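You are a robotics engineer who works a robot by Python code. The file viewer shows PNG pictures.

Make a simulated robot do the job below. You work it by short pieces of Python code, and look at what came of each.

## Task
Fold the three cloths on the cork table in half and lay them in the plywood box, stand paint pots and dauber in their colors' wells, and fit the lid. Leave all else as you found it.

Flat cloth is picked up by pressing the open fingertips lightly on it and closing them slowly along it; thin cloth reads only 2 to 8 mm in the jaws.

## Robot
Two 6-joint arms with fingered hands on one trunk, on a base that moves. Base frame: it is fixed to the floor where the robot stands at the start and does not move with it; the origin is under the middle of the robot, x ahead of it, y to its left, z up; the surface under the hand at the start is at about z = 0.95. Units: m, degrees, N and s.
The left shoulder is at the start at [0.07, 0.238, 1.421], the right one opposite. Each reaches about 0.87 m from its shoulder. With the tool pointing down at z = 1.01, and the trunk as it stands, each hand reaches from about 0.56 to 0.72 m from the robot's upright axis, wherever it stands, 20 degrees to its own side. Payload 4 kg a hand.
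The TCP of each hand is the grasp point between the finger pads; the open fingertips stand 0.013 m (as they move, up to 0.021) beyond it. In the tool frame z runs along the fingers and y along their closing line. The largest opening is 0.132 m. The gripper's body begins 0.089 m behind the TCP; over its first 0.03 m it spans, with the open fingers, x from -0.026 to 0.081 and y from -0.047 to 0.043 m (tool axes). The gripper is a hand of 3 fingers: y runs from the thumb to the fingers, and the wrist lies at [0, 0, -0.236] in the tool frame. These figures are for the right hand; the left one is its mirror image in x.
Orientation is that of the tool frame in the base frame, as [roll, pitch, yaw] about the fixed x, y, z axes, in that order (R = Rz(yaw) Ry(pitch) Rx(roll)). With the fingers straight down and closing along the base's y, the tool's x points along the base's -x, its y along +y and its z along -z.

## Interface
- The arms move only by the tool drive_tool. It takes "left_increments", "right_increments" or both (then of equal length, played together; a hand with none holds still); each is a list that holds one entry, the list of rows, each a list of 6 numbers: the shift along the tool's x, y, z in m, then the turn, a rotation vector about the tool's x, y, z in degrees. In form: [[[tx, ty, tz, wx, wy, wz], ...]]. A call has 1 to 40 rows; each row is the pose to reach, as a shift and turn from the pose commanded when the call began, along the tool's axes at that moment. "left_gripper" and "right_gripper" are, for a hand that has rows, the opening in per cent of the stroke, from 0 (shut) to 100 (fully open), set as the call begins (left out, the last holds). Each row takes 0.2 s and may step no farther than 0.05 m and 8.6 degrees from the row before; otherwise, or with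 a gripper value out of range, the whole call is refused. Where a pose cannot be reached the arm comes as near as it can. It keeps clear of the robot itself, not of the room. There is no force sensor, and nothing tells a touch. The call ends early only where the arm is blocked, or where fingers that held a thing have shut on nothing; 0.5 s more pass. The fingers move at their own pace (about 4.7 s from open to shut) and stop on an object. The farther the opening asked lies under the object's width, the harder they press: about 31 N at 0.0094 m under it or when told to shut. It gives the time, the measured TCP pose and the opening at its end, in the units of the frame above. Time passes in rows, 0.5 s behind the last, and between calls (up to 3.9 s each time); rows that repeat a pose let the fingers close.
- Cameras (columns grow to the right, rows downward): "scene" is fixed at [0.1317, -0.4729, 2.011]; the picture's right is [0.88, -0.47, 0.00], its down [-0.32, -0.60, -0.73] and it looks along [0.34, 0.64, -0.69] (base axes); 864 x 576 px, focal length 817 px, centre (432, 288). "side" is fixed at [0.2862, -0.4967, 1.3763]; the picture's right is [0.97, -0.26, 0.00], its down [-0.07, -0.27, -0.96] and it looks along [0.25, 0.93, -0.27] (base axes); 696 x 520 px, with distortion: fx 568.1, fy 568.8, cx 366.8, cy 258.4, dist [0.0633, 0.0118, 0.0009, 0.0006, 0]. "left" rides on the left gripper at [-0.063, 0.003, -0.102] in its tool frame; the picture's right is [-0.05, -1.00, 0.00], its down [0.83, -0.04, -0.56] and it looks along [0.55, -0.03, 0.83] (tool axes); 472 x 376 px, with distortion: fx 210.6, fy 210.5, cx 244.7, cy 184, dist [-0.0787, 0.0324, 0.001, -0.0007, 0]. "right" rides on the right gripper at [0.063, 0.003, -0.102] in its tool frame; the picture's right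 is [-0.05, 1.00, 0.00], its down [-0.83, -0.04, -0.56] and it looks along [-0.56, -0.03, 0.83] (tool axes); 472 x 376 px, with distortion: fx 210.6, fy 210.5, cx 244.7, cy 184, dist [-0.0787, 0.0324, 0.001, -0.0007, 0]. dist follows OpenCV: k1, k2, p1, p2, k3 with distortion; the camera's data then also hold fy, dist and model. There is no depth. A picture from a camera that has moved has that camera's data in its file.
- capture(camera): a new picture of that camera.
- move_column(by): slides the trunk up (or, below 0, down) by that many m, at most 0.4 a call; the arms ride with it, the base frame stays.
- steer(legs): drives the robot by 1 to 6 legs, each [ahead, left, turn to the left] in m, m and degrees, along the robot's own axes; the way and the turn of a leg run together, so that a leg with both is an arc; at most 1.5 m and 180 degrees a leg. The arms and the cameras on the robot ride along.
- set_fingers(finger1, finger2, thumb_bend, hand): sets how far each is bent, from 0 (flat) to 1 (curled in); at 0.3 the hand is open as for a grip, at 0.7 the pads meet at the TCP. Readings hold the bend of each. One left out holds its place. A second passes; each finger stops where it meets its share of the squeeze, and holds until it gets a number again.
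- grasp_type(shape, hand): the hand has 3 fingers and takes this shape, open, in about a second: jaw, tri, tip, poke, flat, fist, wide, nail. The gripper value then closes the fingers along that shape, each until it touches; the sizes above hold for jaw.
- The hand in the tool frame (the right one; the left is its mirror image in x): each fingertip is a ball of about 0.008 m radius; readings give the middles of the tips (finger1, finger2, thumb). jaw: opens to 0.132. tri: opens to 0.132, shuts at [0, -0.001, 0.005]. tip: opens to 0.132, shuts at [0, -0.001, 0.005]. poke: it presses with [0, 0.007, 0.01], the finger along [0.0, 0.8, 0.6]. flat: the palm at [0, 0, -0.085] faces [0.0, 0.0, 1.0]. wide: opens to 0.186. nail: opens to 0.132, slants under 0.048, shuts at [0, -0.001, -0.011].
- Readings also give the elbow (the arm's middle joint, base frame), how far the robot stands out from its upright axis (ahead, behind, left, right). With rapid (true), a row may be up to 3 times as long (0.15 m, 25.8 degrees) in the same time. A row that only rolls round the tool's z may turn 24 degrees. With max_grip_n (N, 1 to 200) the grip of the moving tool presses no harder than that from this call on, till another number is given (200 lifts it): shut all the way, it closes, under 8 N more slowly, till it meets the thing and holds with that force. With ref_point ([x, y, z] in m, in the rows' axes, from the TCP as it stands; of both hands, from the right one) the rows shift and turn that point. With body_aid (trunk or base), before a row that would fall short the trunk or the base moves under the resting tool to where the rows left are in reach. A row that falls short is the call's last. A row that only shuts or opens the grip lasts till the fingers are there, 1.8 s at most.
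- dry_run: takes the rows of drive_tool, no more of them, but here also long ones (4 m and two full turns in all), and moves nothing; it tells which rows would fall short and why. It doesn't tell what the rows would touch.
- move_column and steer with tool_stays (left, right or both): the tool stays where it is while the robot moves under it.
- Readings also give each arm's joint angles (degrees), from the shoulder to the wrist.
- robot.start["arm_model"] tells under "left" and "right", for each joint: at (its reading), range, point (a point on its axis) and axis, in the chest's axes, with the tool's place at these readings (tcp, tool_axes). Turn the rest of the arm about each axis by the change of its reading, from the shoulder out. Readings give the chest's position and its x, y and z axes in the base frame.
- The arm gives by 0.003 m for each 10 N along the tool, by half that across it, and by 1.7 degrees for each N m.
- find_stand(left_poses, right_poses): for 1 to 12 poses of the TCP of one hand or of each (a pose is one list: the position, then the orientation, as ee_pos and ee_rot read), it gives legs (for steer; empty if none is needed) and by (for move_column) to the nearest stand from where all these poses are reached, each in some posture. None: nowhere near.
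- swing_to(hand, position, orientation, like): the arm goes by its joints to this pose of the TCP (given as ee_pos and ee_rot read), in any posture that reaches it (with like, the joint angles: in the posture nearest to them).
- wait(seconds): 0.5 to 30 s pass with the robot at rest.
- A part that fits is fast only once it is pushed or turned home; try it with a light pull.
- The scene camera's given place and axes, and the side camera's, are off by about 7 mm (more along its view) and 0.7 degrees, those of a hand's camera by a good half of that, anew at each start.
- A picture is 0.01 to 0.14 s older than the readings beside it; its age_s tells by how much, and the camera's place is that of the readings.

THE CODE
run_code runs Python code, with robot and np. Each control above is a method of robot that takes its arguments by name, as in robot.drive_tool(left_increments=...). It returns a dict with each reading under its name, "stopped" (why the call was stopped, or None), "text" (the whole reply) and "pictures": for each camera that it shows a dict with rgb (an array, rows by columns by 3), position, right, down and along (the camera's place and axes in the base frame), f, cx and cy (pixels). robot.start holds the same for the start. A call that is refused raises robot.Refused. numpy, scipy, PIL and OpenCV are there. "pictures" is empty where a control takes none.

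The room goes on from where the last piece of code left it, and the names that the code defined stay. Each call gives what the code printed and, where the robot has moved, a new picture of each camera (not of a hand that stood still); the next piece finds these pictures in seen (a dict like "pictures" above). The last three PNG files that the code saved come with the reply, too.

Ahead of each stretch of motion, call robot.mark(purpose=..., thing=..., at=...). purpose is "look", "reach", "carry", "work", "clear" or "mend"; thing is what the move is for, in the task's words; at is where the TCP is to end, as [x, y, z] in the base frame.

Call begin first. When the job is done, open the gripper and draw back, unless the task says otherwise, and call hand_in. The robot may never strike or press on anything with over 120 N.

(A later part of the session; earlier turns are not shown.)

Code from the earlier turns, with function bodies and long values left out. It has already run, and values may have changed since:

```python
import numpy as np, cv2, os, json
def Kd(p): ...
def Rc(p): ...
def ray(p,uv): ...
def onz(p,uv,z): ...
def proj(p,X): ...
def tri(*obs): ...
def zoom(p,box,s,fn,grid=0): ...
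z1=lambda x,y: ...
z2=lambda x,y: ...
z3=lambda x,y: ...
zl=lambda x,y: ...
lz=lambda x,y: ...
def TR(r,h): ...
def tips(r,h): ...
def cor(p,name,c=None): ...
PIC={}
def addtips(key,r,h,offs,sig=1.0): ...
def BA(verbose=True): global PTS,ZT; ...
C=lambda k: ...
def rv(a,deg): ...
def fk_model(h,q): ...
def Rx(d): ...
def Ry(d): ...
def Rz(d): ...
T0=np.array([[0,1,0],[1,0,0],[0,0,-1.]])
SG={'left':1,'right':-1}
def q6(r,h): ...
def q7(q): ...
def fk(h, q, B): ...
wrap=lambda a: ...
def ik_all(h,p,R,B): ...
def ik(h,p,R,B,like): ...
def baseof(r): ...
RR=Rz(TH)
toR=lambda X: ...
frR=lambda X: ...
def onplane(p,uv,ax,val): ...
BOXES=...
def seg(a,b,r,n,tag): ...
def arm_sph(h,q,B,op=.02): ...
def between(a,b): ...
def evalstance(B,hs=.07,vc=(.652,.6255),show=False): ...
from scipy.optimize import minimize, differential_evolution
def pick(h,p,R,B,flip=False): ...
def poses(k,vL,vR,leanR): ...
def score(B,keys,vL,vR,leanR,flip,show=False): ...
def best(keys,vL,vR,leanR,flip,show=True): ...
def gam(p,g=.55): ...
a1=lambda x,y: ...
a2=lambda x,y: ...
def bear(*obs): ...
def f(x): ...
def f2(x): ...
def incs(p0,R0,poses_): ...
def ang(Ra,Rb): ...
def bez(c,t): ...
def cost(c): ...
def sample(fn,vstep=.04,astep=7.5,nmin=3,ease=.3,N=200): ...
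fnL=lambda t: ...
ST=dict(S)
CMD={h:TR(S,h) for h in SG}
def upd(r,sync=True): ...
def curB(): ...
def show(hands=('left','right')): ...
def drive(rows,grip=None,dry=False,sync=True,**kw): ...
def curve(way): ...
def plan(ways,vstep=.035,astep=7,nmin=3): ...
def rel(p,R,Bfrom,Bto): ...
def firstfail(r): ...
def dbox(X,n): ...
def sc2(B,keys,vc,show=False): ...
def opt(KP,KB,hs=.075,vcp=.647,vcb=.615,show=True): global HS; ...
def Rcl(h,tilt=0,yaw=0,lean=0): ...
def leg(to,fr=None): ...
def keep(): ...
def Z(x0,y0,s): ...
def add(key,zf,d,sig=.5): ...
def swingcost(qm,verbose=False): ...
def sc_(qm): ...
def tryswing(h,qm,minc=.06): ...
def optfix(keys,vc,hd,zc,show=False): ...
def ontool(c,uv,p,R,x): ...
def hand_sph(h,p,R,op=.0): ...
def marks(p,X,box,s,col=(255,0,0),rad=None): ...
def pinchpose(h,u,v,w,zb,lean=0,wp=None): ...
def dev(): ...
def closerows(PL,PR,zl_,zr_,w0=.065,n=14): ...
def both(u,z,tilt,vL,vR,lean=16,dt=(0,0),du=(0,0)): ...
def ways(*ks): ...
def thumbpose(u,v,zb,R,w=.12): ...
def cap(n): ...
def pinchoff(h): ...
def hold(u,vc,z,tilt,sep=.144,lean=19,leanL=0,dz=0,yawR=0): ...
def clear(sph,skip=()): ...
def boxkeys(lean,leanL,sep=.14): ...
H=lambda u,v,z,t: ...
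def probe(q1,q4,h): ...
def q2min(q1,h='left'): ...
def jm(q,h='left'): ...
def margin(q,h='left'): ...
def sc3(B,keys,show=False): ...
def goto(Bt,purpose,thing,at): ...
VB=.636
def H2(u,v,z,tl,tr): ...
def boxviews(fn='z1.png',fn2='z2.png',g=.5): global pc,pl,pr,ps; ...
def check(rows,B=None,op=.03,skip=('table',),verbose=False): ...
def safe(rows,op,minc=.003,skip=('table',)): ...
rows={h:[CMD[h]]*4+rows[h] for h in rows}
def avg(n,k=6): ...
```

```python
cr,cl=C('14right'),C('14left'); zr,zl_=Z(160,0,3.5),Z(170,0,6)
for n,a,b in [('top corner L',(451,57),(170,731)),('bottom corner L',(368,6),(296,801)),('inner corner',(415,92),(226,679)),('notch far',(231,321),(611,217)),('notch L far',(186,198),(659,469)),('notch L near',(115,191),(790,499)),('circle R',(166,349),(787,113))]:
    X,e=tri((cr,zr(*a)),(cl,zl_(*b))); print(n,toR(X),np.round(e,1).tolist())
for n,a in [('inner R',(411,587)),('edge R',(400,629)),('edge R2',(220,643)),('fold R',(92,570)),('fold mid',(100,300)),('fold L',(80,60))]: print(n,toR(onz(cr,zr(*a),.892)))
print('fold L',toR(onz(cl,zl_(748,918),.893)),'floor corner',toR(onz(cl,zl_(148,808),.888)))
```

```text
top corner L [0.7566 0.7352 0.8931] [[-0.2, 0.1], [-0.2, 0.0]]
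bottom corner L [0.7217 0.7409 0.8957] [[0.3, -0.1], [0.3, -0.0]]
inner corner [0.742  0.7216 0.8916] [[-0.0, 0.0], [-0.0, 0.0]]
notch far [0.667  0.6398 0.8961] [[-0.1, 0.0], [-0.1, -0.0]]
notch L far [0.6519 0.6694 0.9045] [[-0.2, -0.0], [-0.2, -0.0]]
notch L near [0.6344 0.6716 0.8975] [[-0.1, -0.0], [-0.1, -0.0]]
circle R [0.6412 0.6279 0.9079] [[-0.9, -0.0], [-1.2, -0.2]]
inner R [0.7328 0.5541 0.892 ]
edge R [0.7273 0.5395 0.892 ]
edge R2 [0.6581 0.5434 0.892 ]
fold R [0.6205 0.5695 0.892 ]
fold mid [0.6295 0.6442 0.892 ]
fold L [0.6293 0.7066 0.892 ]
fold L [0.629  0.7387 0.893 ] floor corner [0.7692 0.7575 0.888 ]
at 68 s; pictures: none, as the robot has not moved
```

```python
BOXES['bback']=([.767,.355,.88],[.774,.759,.943]); BOXES['bleft']=([.603,.755,.88],[.772,.762,.943])
def Rv(h,tilt,roll=0,yaw=0): return RR@Rz(yaw)@Ry(-tilt)@Rz(90*SG[h])@T0@Rx(roll)
def strokepose(u,vc,zb,tilt=32,w=.11,h='left'):
    f_=np.array([.012*SG[h],w/2+.0075,.005]); t_=np.array([0,-(w/2+.009),.0042])
    best=None
    for roll in np.arange(-8,8,.1):
        d=Rv(h,tilt,roll)@(f_-t_)
        if best is None or abs(d[2])<best[0]: best=(abs(d[2]),roll)
    R=Rv(h,tilt,best[1]); d=toR(R@(f_-t_)); yaw=np.degrees(np.arctan(d[0]/d[1])); R=Rv(h,tilt,best[1],yaw)
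    return frR([u,vc,zb])-R@(f_+t_)/2,R
KS=[{'left':strokepose(u,.64,z)} for u,z in((.70,.897),(.672,.897),(.69,.93))]
print(toR(KS[0]['left'][1].T))
B=curB()
def fs(x):
    Bx=np.r_[x,1.24]; return -min(sc3(Bx,KS),9)+20*np.linalg.norm(x[:2]-B[:2])+.1*abs(x[2]-B[2])
s=differential_evolution(fs,[(-.1,.1),(.3,.48),(5,26)],maxiter=50,popsize=10,seed=1,tol=.003,polish=False); print(s.x,B); sc3(np.r_[s.x,1.24],KS,True)
for k in KS: print(clear(hand_sph('left',*k['left'],.11),('table',)))
```

```text
[[-0.8427  0.0947 -0.5299]
 [ 0.0766  0.9955  0.0562]
 [ 0.5328  0.0068 -0.8462]]
[-0.0631  0.4026 15.4061] [-0.0848  0.4026 22.4387  1.24  ]
   [0.703 0.64  0.904] left [ 59. -15.  36.  -7. -63.  84.] 9.0 (0.0252, 'bfront', 'palm') (0.0598, 'handle', 'elbow')
   [0.675 0.64  0.904] left [ 49. -16.  53.  -9. -71.  81.] 9.6 (0.0136, 'bfront', 'finger') (0.0427, 'handle', 'elbow')
   [0.693 0.64  0.937] left [ 56. -15.  47.  -8. -71.  82.] 14.3 (0.012, 'shelf', 'wrist') (0.0544, 'handle', 'elbow')
(0.0252, 'bfront', 'palm')
(0.0145, 'bfront', 'finger')
(0.0378, 'bleft', 'finger')
at 68 s; pictures: none, as the robot has not moved
```

```python
Bt=np.r_[s.x,1.24]; qR=q6(ST,'right')
for t in (0,.5,1): 
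    Bx=B+(Bt-B)*t; qLx=ik('left',*TR(ST,'left'),Bx,q6(ST,'left')); print(clear(arm_sph('right',qR,Bx,.03)),qLx.round(0),clear(arm_sph('left',qLx,Bx,.03)))
def goto(Bt,purpose,thing,at,**kw):
    d=Bt[:3]-curB()[:3]; lg=leg(np.array(ST['robot x, y, heading'])+d); print('leg',lg)
    robot.mark(purpose=purpose,thing=thing,at=[float(v) for v in at])
    r=robot.steer(legs=[lg],**kw); upd(r)
    if r['stopped']: print('STOPPED',r['stopped'])
    return r
if min(clear(arm_sph('right',qR,B+(Bt-B)*t,.03))[0] for t in (0,.5,1))>.008:
    goto(Bt,'mend','blue cloth',TR(ST,'left')[0],tool_stays='left'); show()
    wl=[strokepose(.665,.66,.975,38),strokepose(.70,.64,.93),strokepose(.702,.64,.905)]
    rows=plan({'left':wl},vstep=.012,astep=6.5); print(safe(rows,.11))
```

```text
(0.0204, 'shelf', 'wrist') [ 59. -18.  53.  -9. -83.  -8.] (0.0268, 'shelf', 'rings')
(0.0077, 'shelf', 'wrist') [ 53. -15.  65.  -8. -89.  -8.] (0.026, 'handle', 'elbow')
(-0.0027, 'shelf', 'wrist') [ 49. -11.  74.  -6. -93.  -8.] (0.0148, 'handle', 'elbow')
at 68 s; pictures: none, as the robot has not moved
```

```python
hovL=strokepose(.665,.685,.975,38); hovR=(frR([.575,.50,.985]),Rcl('right',22,lean=18))
rows=plan({'left':[hovL],'right':[hovR]},vstep=.012,astep=6.5); ok=safe(rows,.08)
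qR=ik('right',*hovR,B,q6(ST,'right'))
for t in (0,.5,1): 
    Bx=B+(Bt-B)*t; qLx=ik('left',*hovL,Bx,q6(ST,'left')); a,b=arm_sph('right',qR,Bx,.04),arm_sph('left',qLx,Bx,.11); print(clear(a),qLx.round(0),clear(b),between(a,b))
```

```text
rows 17 {'left': [(0.0144, 'bfront', 'tip', 5), (2.3, 16, array([ 59., -19.,  46.,  -6., -68.,  78.]))], 'right': [(0.0215, 'shelf', 'wrist', 0), (4.3, 6, array([ 40., -14.,  88.,  -2., -96.,  20.]))]} between (0.02, 'cam', 'cam', 0)
(0.0358, 'bfront', 'tip') [ 59. -19.  46.  -6. -68.  78.] (0.0238, 'bleft', 'tip') (0.0958, 'tip', 'finger')
(0.0367, 'bfront', 'tip') [ 53. -15.  59.  -5. -74.  77.] (0.0238, 'bleft', 'tip') (0.1309, 'cam', 'palm')
(0.027, 'bfront', 'tip') [ 48. -12.  69.  -4. -79.  77.] (0.0199, 'handle', 'elbow') (0.1653, 'cam', 'palm')
at 68 s; pictures: scene, side
```

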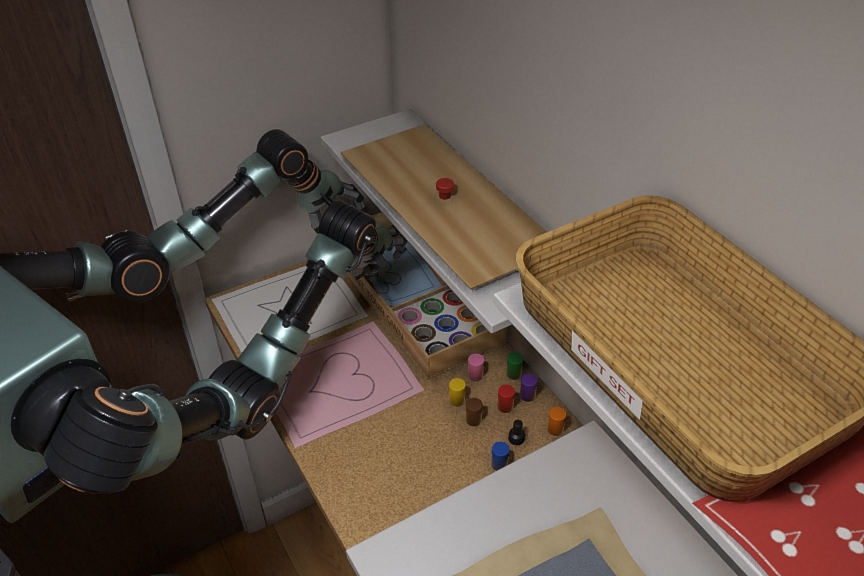

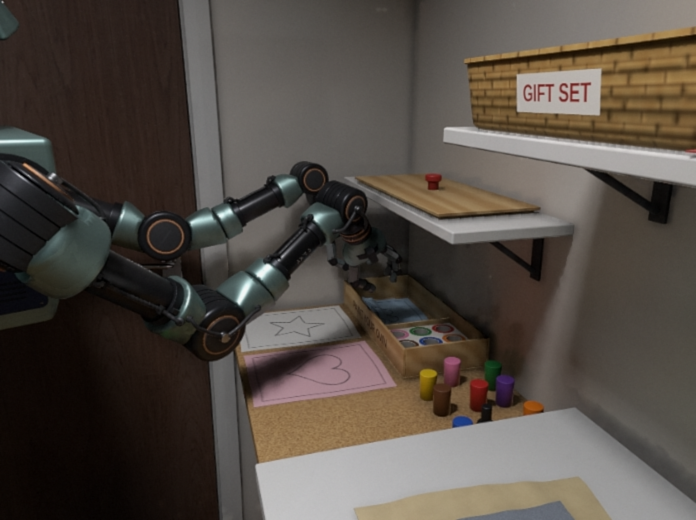

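```python
if ok:
    robot.mark(purpose='mend',thing='blue cloth',at=[float(v) for v in hovL[0]])
    drive(rows,{'left':.11,'right':.04})
    goto(Bt,'mend','blue cloth',TR(ST,'left')[0],tool_stays='left'); show()
    PIC['15left']=('left',avg('left')); zoom(gam(C('15left'),.5),(0,0,472,376),3,'z1.png',20)
```

```text
leg [0.020620841302770383, -0.006813203672916173, -7.032612858136993]
t 73.7 stopped None base [-0.0677, 0.3997, 15.5] chest [-0.063   0.4021 15.326   1.2399]
  left room [0.6669 0.6838 0.9817] z-axis [ 0.623  0.006 -0.782] y-axis [0.071 0.995 0.064] open 0.1102 q [ 47.5 -11.7  69.6  -4.  -79.   77. ] tips [[-0.0112, 0.0626, 0.0063], [0.0117, 0.0617, 0.0045], [-0.0002, -0.0645, 0.0049]]
  right room [0.6041 0.418  0.984 ] z-axis [ 0.395  0.264 -0.88 ] y-axis [ 0.919 -0.11   0.379] open 0.0408 q [  36.   -12.    96.3   -2.3 -105.2   19.8] tips [[0.0121, 0.0276, 0.005], [-0.0118, 0.0278, 0.0048], [-0.0002, -0.0292, 0.004]]
at 74 s; pictures: scene, right, left, side, z1.png
```

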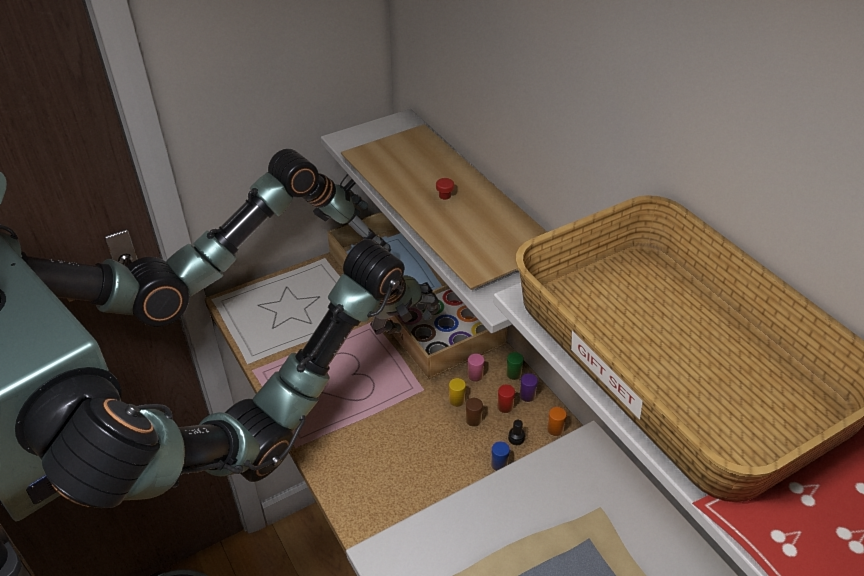

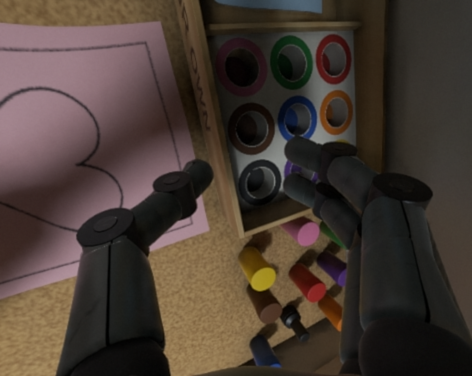

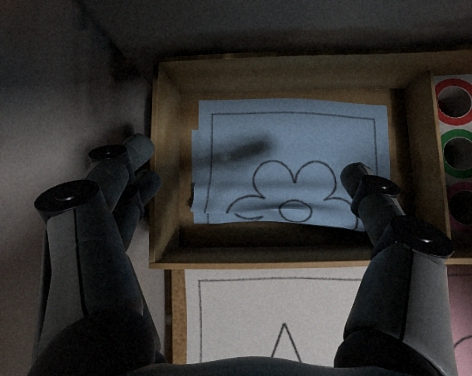

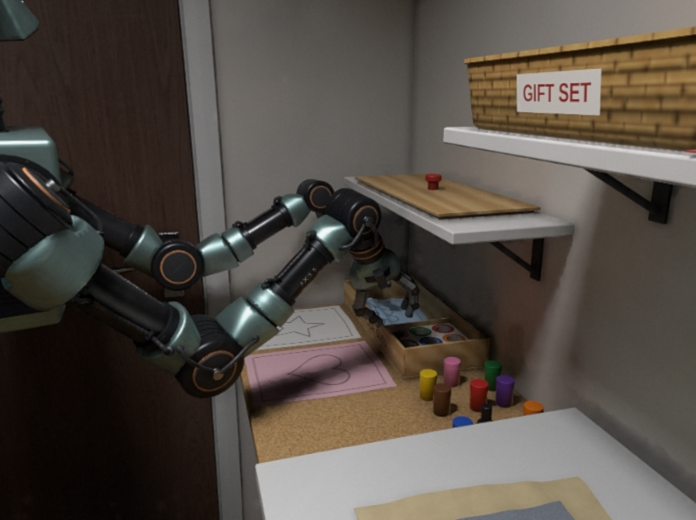

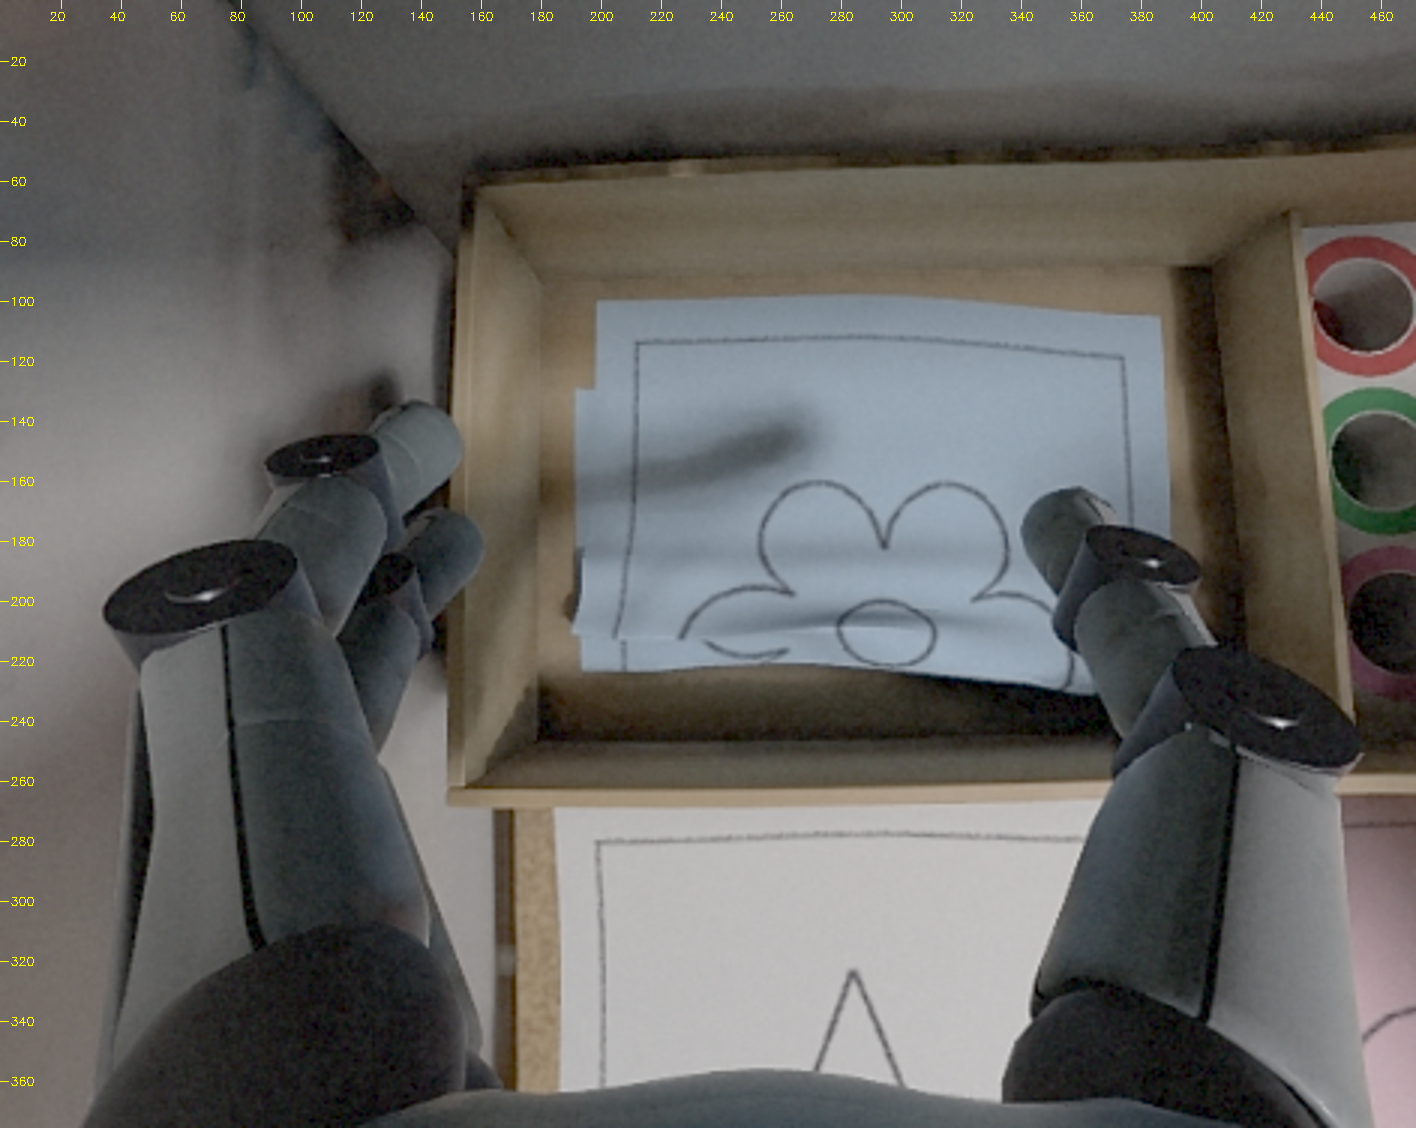

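```python
keep(); PIC['15left']=('left',avg('left')); PIC['15right']=('right',avg('right'))
c=C('15left'); z3_=Z(0,0,3)
for n,uv,z in [('top L',(598,301),.892),('top R',(1160,317),.892),('bottom L',(576,389),.891),('fold L',(582,670),.893),('fold mid',(890,666),.893),('fold R',(1095,695),.893),('crest L',(575,635),.908),('circle',(886,632),.903),('floor bl',(541,280),.8875),('floor fl',(538,741),.8875),('floor br',(1212,266),.8875),('rim fl out',(447,805),.943),('rim fl in',(465,787),.943),('rim bl in',(478,186),.943),('div top back',(1296,212),.922)]:
    print(n,toR(onz(c,z3_(*uv),z)))
zoom(gam(C('15right'),.55),(180,0,400,376),3.5,'z1.png',20)
```

```text
kept 15 ['scene', 'right', 'left', 'side']
top L [0.7595 0.7354 0.892 ]
top R [0.7482 0.5385 0.892 ]
bottom L [0.7279 0.7432 0.891 ]
fold L [0.6314 0.7406 0.893 ]
fold mid [0.6307 0.6393 0.893 ]
fold R [0.6193 0.572  0.893 ]
crest L [0.6436 0.7386 0.908 ]
circle [0.6422 0.6422 0.903 ]
floor bl [0.7711 0.7576 0.8875]
floor fl [0.6071 0.7576 0.8875]
floor br [0.7692 0.5144 0.8875]
rim fl out [0.6026 0.762  0.943 ]
rim fl in [0.6072 0.7573 0.943 ]
rim bl in [0.7693 0.7566 0.943 ]
div top back [0.7669 0.5143 0.922 ]
at 74 s; pictures: z1.png
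```

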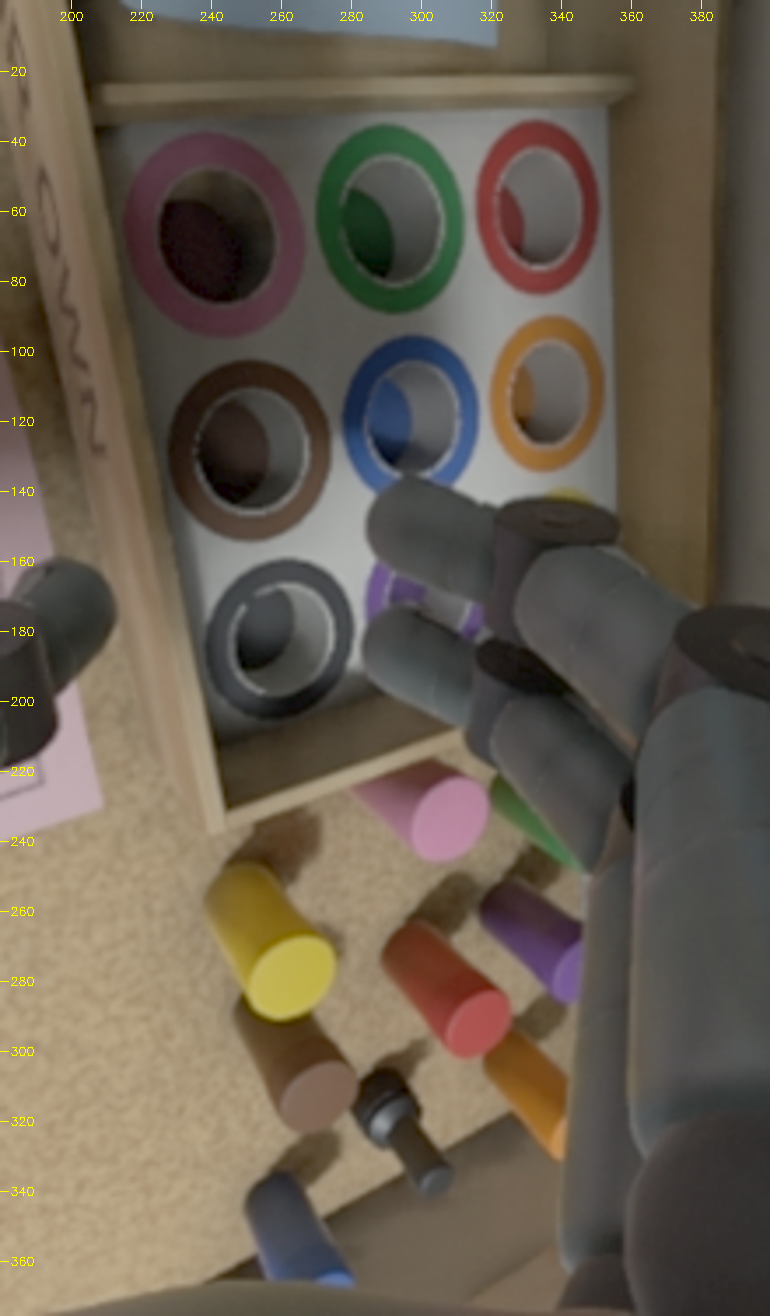

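```python
BOXES.update({'bfront':([.602,.355,.88],[.608,.762,.943]),'bback':([.769,.355,.88],[.775,.762,.943]),'bleft':([.603,.756,.88],[.775,.762,.943]),'bdiv':([.605,.509,.88],[.773,.515,.922])})
def stroke(u,vc,zb,yaw,tilt=32):
    p,R=strokepose(u,vc,zb,tilt); c=frR([u,vc,zb]); D=Rz(yaw); return c+D@(p-c),D@R
wl=[stroke(.695,.645,.935,-2,35),stroke(.702,.64,.908,-3),stroke(.702,.64,.8965,-3)]
rows=plan({'left':wl},vstep=.012,astep=5)
if safe(rows,.11):
    robot.mark(purpose='mend',thing='blue cloth',at=[float(v) for v in wl[-1][0]])
    drive(rows,sync=False); show(['left']); dev()
```

```text
rows 12 {'left': [(0.0144, 'shelf', 'wrist', 5), (5.1, 5, array([ 52., -14.,  55.,  -6., -72.,  79.]))]} between (0.1186, 'wrist', 'cam', 11)
t 76.5 stopped None base [-0.0678, 0.3997, 15.5] chest [-0.0631  0.4018 15.3315  1.24  ]
  left room [0.706  0.64   0.9046] z-axis [ 0.537 -0.022 -0.844] y-axis [0.125 0.991 0.053] open 0.1102 q [ 59.7 -13.8  34.4  -4.5 -62.2  79.9] tips [[-0.0112, 0.0626, 0.0063], [0.0117, 0.0617, 0.0045], [-0.0002, -0.0651, 0.0037]]
   left meas-cmd mm [ 1.4 -0.   1. ] deg [-0.2 -0.3  0.2] tips [[0.7266, 0.7004, 0.9086], [0.7064, 0.7026, 0.8978], [0.7001, 0.5754, 0.8981]]
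   right meas-cmd mm [-0.1  0.   0.2] deg [0. 0. 0.] tips [[0.6313, 0.4279, 0.9937], [0.6315, 0.4049, 0.9871], [0.5788, 0.422, 0.9696]]
at 77 s; pictures: scene, left, side
```

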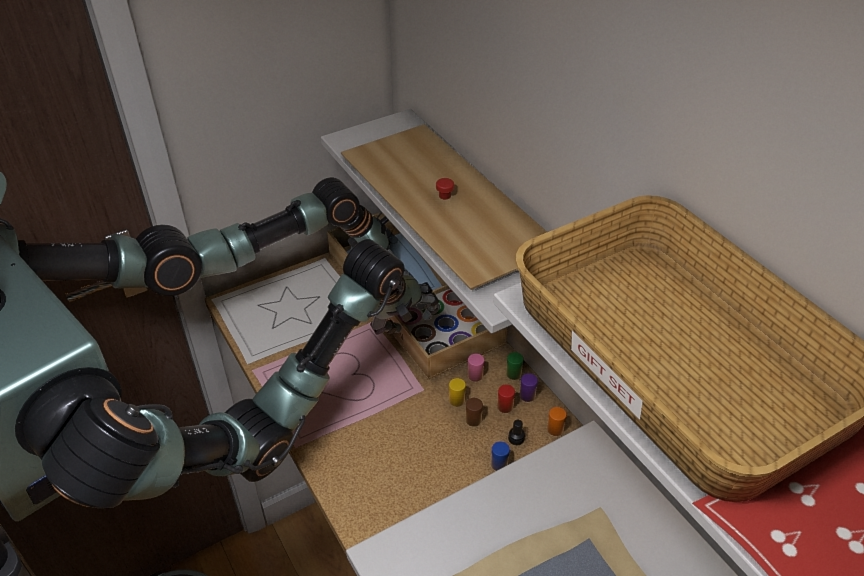

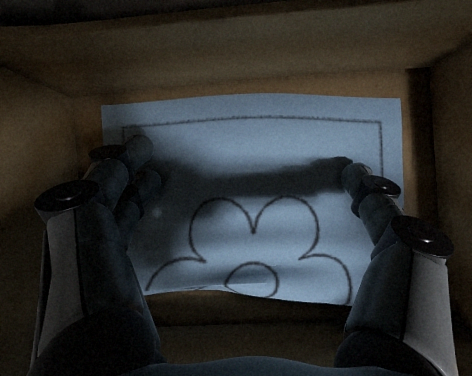

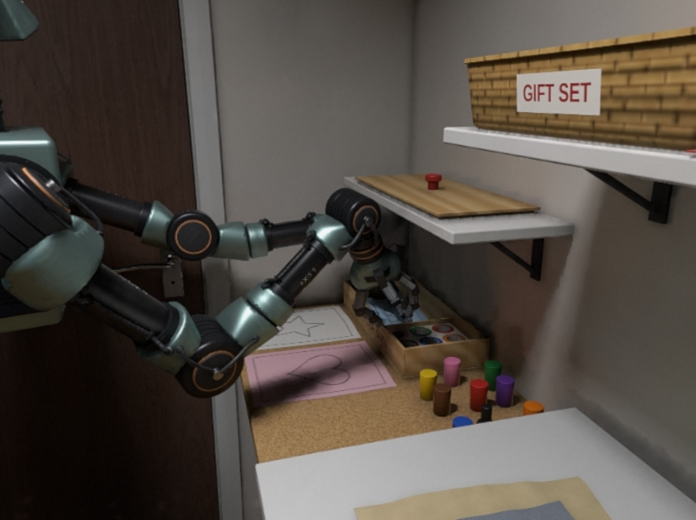

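```python
rows={'left':[stroke(.702-.017*s,.64+.003*s,.896,-3+7*s) for s in (.05,.18,.38,.6,.8,.94,1,1)]+[stroke(.685,.643,z,4) for z in(.902,.915,.93)]+[stroke(.683,.65,.945,3,34),stroke(.681,.655,.955,2,36)]}
if safe(rows,.11):
    robot.mark(purpose='mend',thing='blue cloth',at=[float(v) for v in rows['left'][7][0]])
    drive(rows); show(['left'])
    PIC['16left']=('left',avg('left')); zoom(gam(C('16left'),.5),(0,0,472,376),3,'z1.png',20)
```

```text
rows 13 {'left': [(0.0118, 'shelf', 'wrist', 11), (3.9, 10, array([ 54., -16.,  50., -11., -73.,  86.]))]} between (0.1053, 'wrist', 'cam', 6)
t 79.7 stopped None base [-0.0678, 0.3997, 15.5] chest [-0.0628  0.4018 15.3315  1.2399]
  left room [0.6832 0.6551 0.9621] z-axis [ 0.588  0.029 -0.809] y-axis [0.037 0.997 0.062] open 0.1097 q [ 51.  -15.1  59.5  -9.  -75.   82. ] tips [[-0.0112, 0.0626, 0.0063], [0.0117, 0.0617, 0.0045], [-0.0006, -0.0638, 0.0044]]
at 80 s; pictures: scene, left, side, z1.png
```

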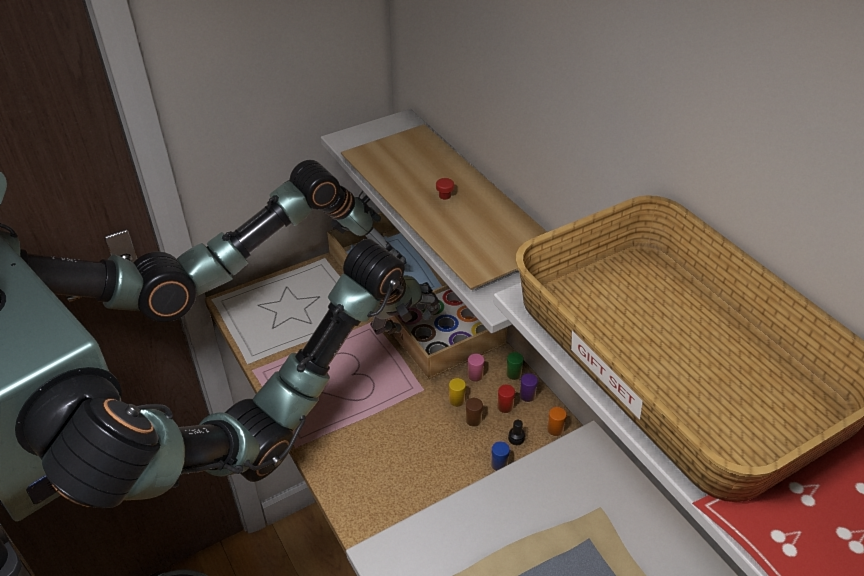

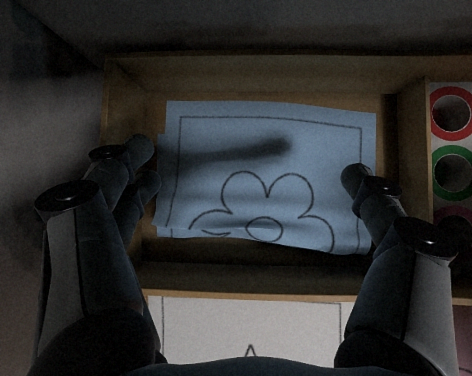

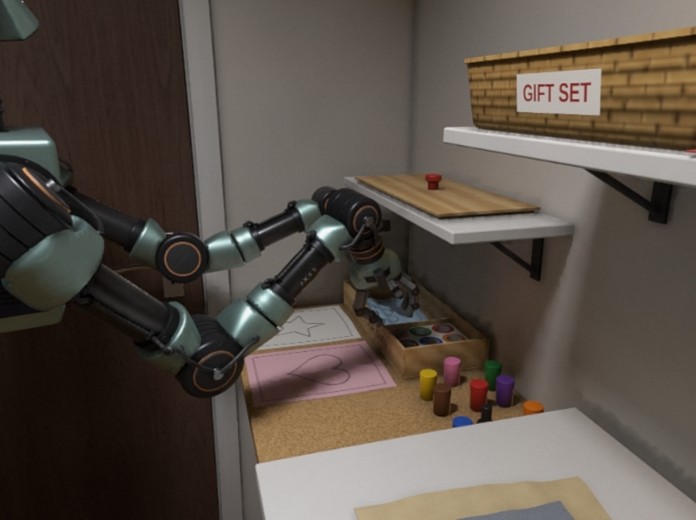

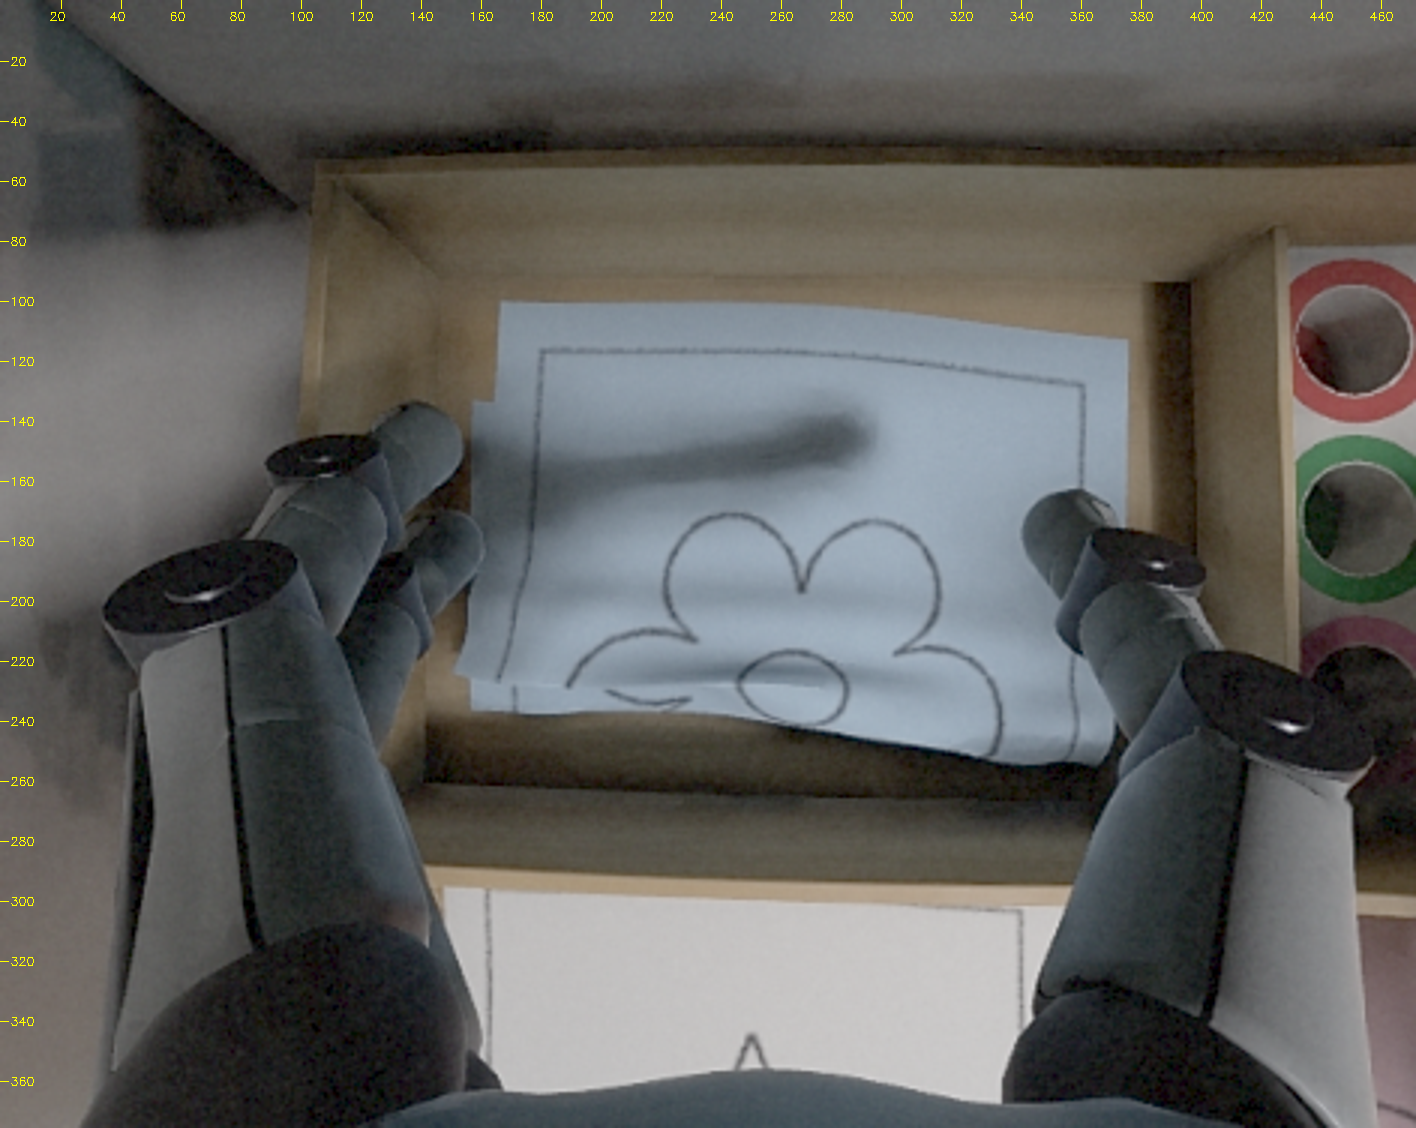

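```python
c=C('16left')
for n,uv,z in [('top L',(501,302),.892),('top R',(1128,340),.892),('bottom L',(473,402),.891),('fold L',(472,709),.893),('fold R',(1100,764),.893)]: print(n,toR(onz(c,z3_(*uv),z)))
wl=[stroke(.70,.642,.925,-2,33),stroke(.704,.64,.905,-3),stroke(.704,.64,.8935,-3)]
rows=plan({'left':wl},vstep=.012,astep=5)
if safe(rows,.11):
    robot.mark(purpose='mend',thing='blue cloth',at=[float(v) for v in wl[-1][0]])
    drive(rows,sync=False); show(['left']); dev()
```

```text
top L [0.7597 0.7352 0.892 ]
top R [0.7485 0.5388 0.892 ]
bottom L [0.7276 0.7434 0.891 ]
fold L [0.6319 0.7399 0.893 ]
fold R [0.6188 0.5496 0.893 ]
  rows 9 {'left': [(0.01, 'shelf', 'wrist', 2), (4.2, 0, array([ 51., -15.,  59.,  -9., -75.,  82.]))]} between (0.1189, 'wrist', 'cam', 8)
t 81.6 stopped None base [-0.0678, 0.3997, 15.5] chest [-0.0637  0.4019 15.337   1.24  ]
  left room [0.7076 0.6401 0.904 ] z-axis [ 0.537 -0.027 -0.843] y-axis [0.128 0.99  0.05 ] open 0.1097 q [ 60.7 -13.6  32.4  -4.1 -61.2  79.8] tips [[-0.0112, 0.0626, 0.0063], [0.0117, 0.0617, 0.0045], [-0.0006, -0.0638, 0.0044]]
   left meas-cmd mm [1.  0.1 3.4] deg [-0.4 -0.3  0. ] tips [[0.7284, 0.7005, 0.9078], [0.7082, 0.7027, 0.897], [0.7023, 0.5767, 0.8974]]
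   right meas-cmd mm [-0.8  0.1  0.6] deg [ 0.  -0.1 -0. ] tips [[0.6308, 0.428, 0.9942], [0.631, 0.405, 0.9876], [0.5783, 0.4222, 0.9699]]
at 82 s; pictures: scene, left, side
```

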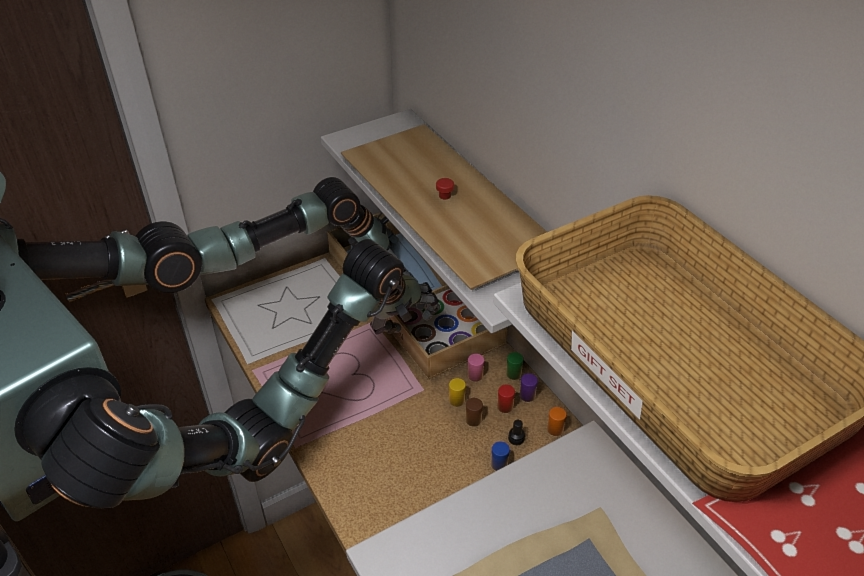

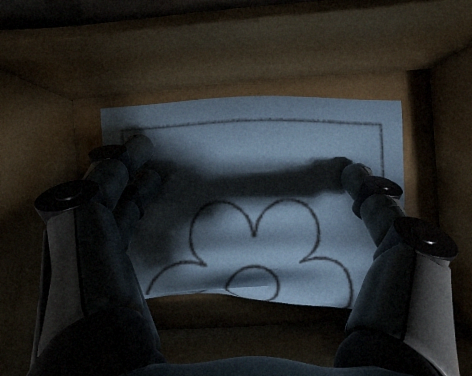

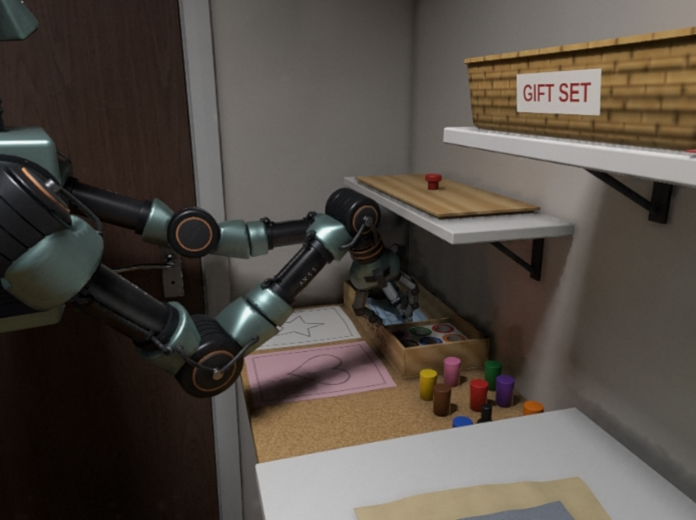

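```python
a=gam(avg('left',3),.5)['rgb']
rows={'left':[stroke(.704-.017*s,.64+.003*s,.894,-3+7*s) for s in (.05,.18,.36,.52,.6)]}
robot.mark(purpose='mend',thing='blue cloth',at=[float(v) for v in rows['left'][-1][0]])
drive(rows,sync=False); show(['left']); dev()
PIC['17left']=('left',avg('left')); zoom(gam(C('17left'),.45),(0,0,472,376),3,'z1.png',20)
```

```text
t 83.0 stopped None base [-0.0677, 0.3997, 15.5] chest [-0.0632  0.4016 15.3315  1.24  ]
  left room [0.6988 0.6417 0.9041] z-axis [ 0.539  0.013 -0.842] y-axis [0.054 0.997 0.05 ] open 0.1108 q [ 56.5 -14.7  40.   -8.  -64.6  84.4] tips [[-0.0112, 0.0626, 0.0063], [0.0117, 0.0628, 0.0052], [-0.0002, -0.0644, 0.0037]]
   left meas-cmd mm [ 2.3 -0.3  3. ] deg [-0.4 -0.5  0.1] tips [[0.7149, 0.7034, 0.9079], [0.6951, 0.7052, 0.8966], [0.6975, 0.5775, 0.8979]]
   right meas-cmd mm [-0.2 -0.3  0.2] deg [0. 0. 0.] tips [[0.6314, 0.4276, 0.9937], [0.6316, 0.4046, 0.9871], [0.5789, 0.4217, 0.9696]]
at 83 s; pictures: scene, left, side, z1.png
```

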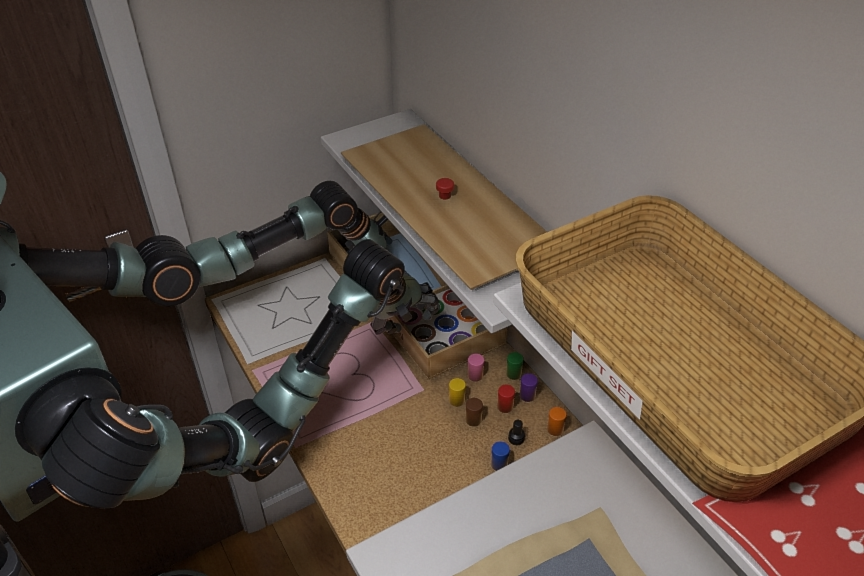

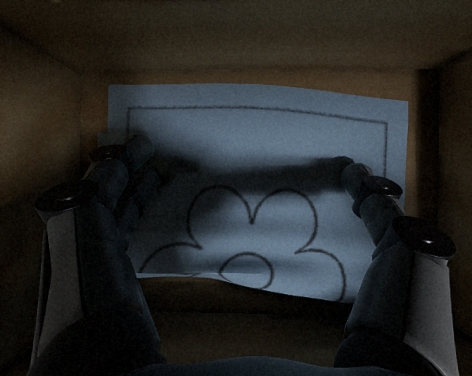

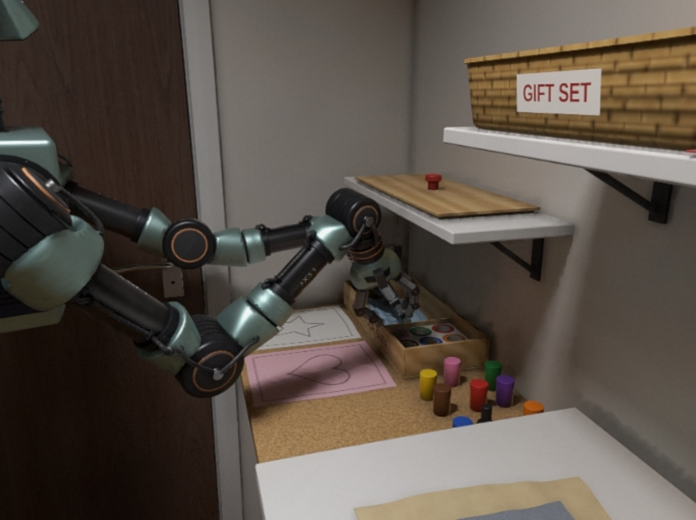

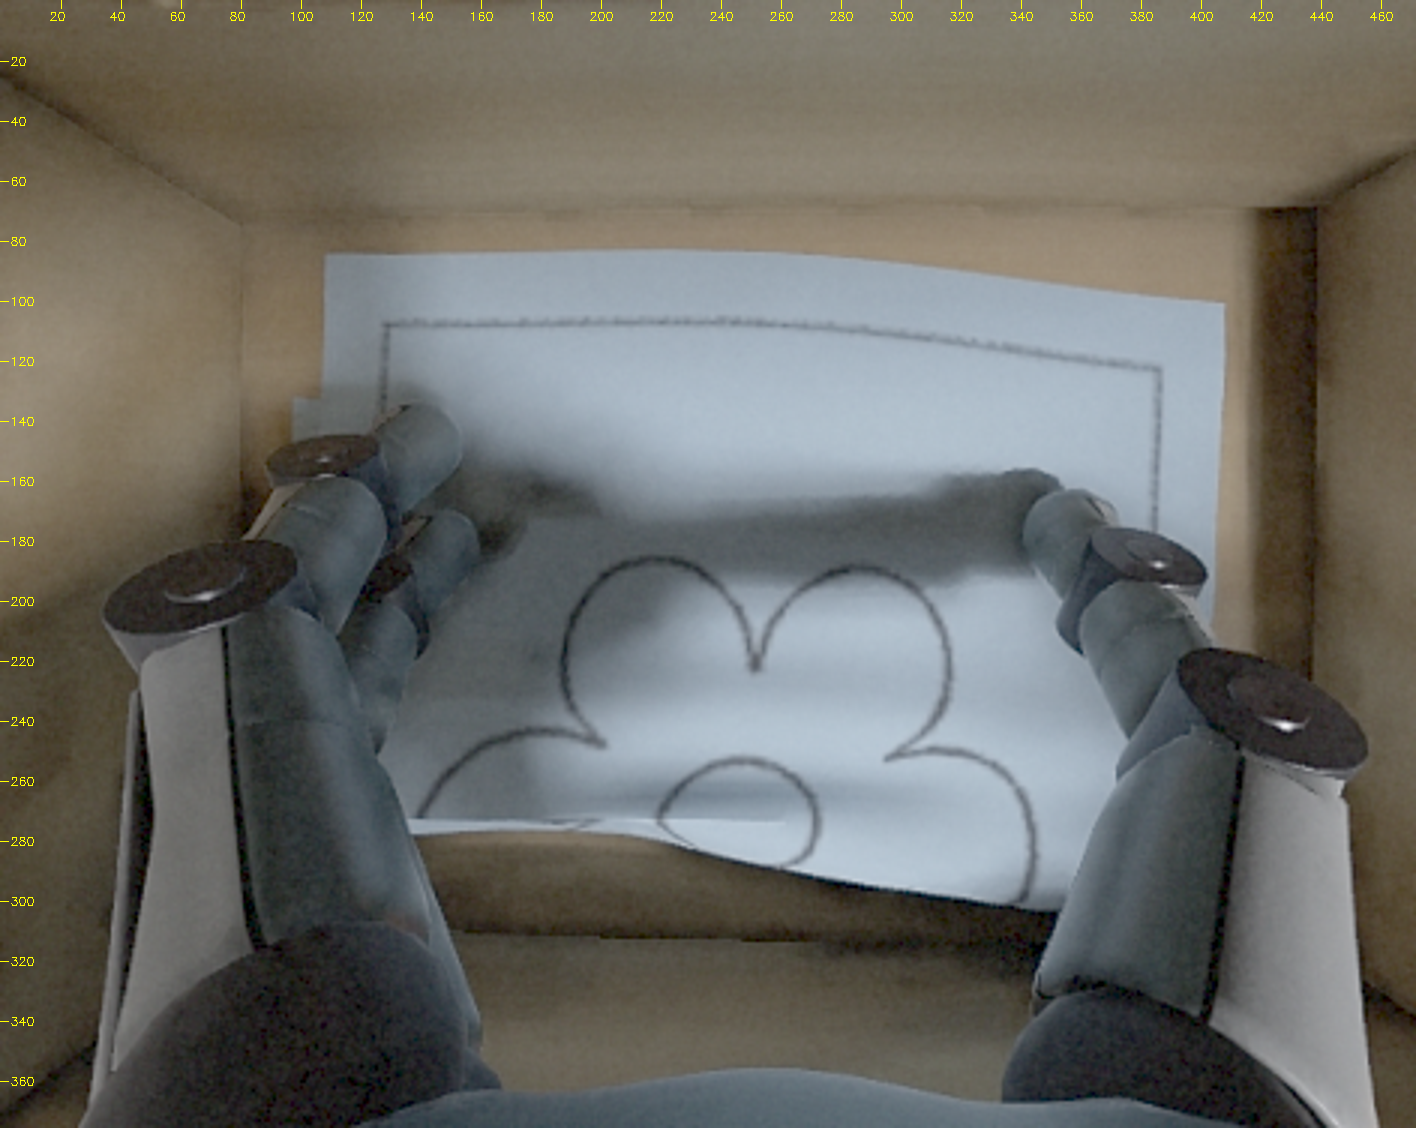

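```python
def fingerstroke(u,v,zb,tilt,yaw=1.2,lift=2.0):
    p,R=stroke(.7,.64,zb,yaw,tilt); R=R@Rx(lift); f_=np.array([.012,.0625,.005])
    return frR([u,v,zb])-R@f_,R
p,R=fingerstroke(.68,.705,.894,24); print(toR(p+R@np.array([0,-.064,.004])),toR(p+R@np.array([.012,.0625,.005])))
wl=[fingerstroke(.682,.706,.894,25),fingerstroke(.66,.708,.894,18.5,3)]
rows=plan({'left':wl},vstep=.005,astep=3); print(safe(rows,.11))
```

```text
[0.6808 0.578  0.8982] [0.68  0.705 0.894]
  rows 10 {'left': [(0.0172, 'shelf', 'wrist', 9), (5.7, 0, array([ 57., -15.,  40.,  -8., -65.,  84.]))]} between (0.112, 'wrist', 'cam', 0)
True
at 83 s; pictures: scene, side
```

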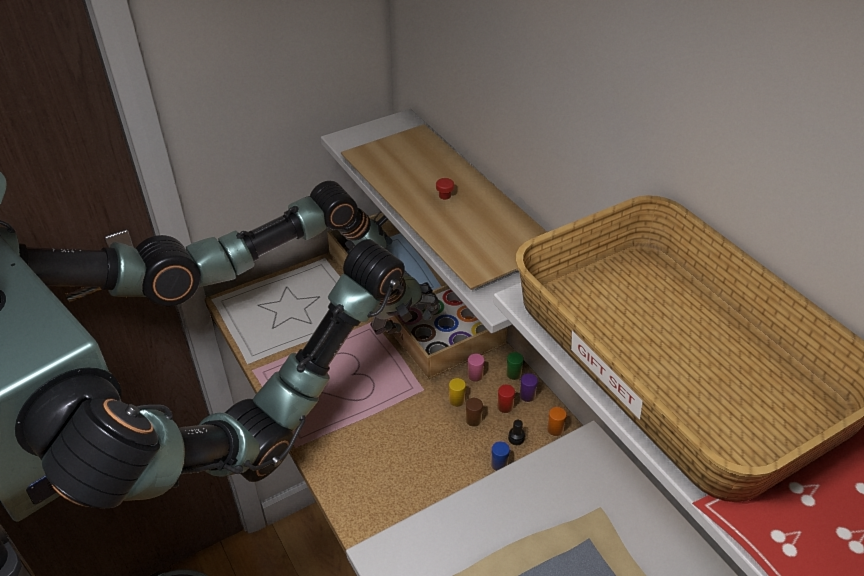

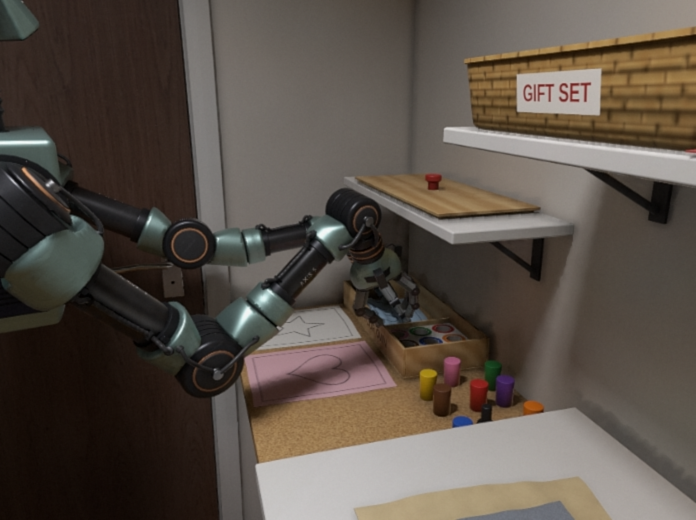

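```python
robot.mark(purpose='mend',thing='blue cloth',at=[float(v) for v in wl[-1][0]])
drive(rows,sync=False); show(['left']); dev()
PIC['18left']=('left',avg('left')); zoom(gam(C('18left'),.45),(0,0,472,376),3,'z1.png',20)
```

```text
t 85.2 stopped None base [-0.0678, 0.3997, 15.5] chest [-0.0629  0.4018 15.337   1.2399]
  left room [0.6688 0.6456 0.9037] z-axis [ 0.321 -0.006 -0.947] y-axis [0.052 0.999 0.012] open 0.11 q [ 67.1 -13.5  24.8  -4.7 -73.6  86.1] tips [[-0.0112, 0.0626, 0.0063], [0.0117, 0.0628, 0.0052], [0.0, -0.0638, 0.0039]]
   left meas-cmd mm [1.9 0.5 1.4] deg [ 0.5 -0.2 -0.3] tips [[0.6847, 0.7074, 0.902], [0.6627, 0.7089, 0.8958], [0.6668, 0.5818, 0.8993]]
   right meas-cmd mm [-0.1  0.   0. ] deg [0. 0. 0.] tips [[0.6315, 0.4278, 0.9935], [0.6317, 0.4049, 0.9869], [0.579, 0.422, 0.9694]]
at 85 s; pictures: scene, left, side, z1.png
```

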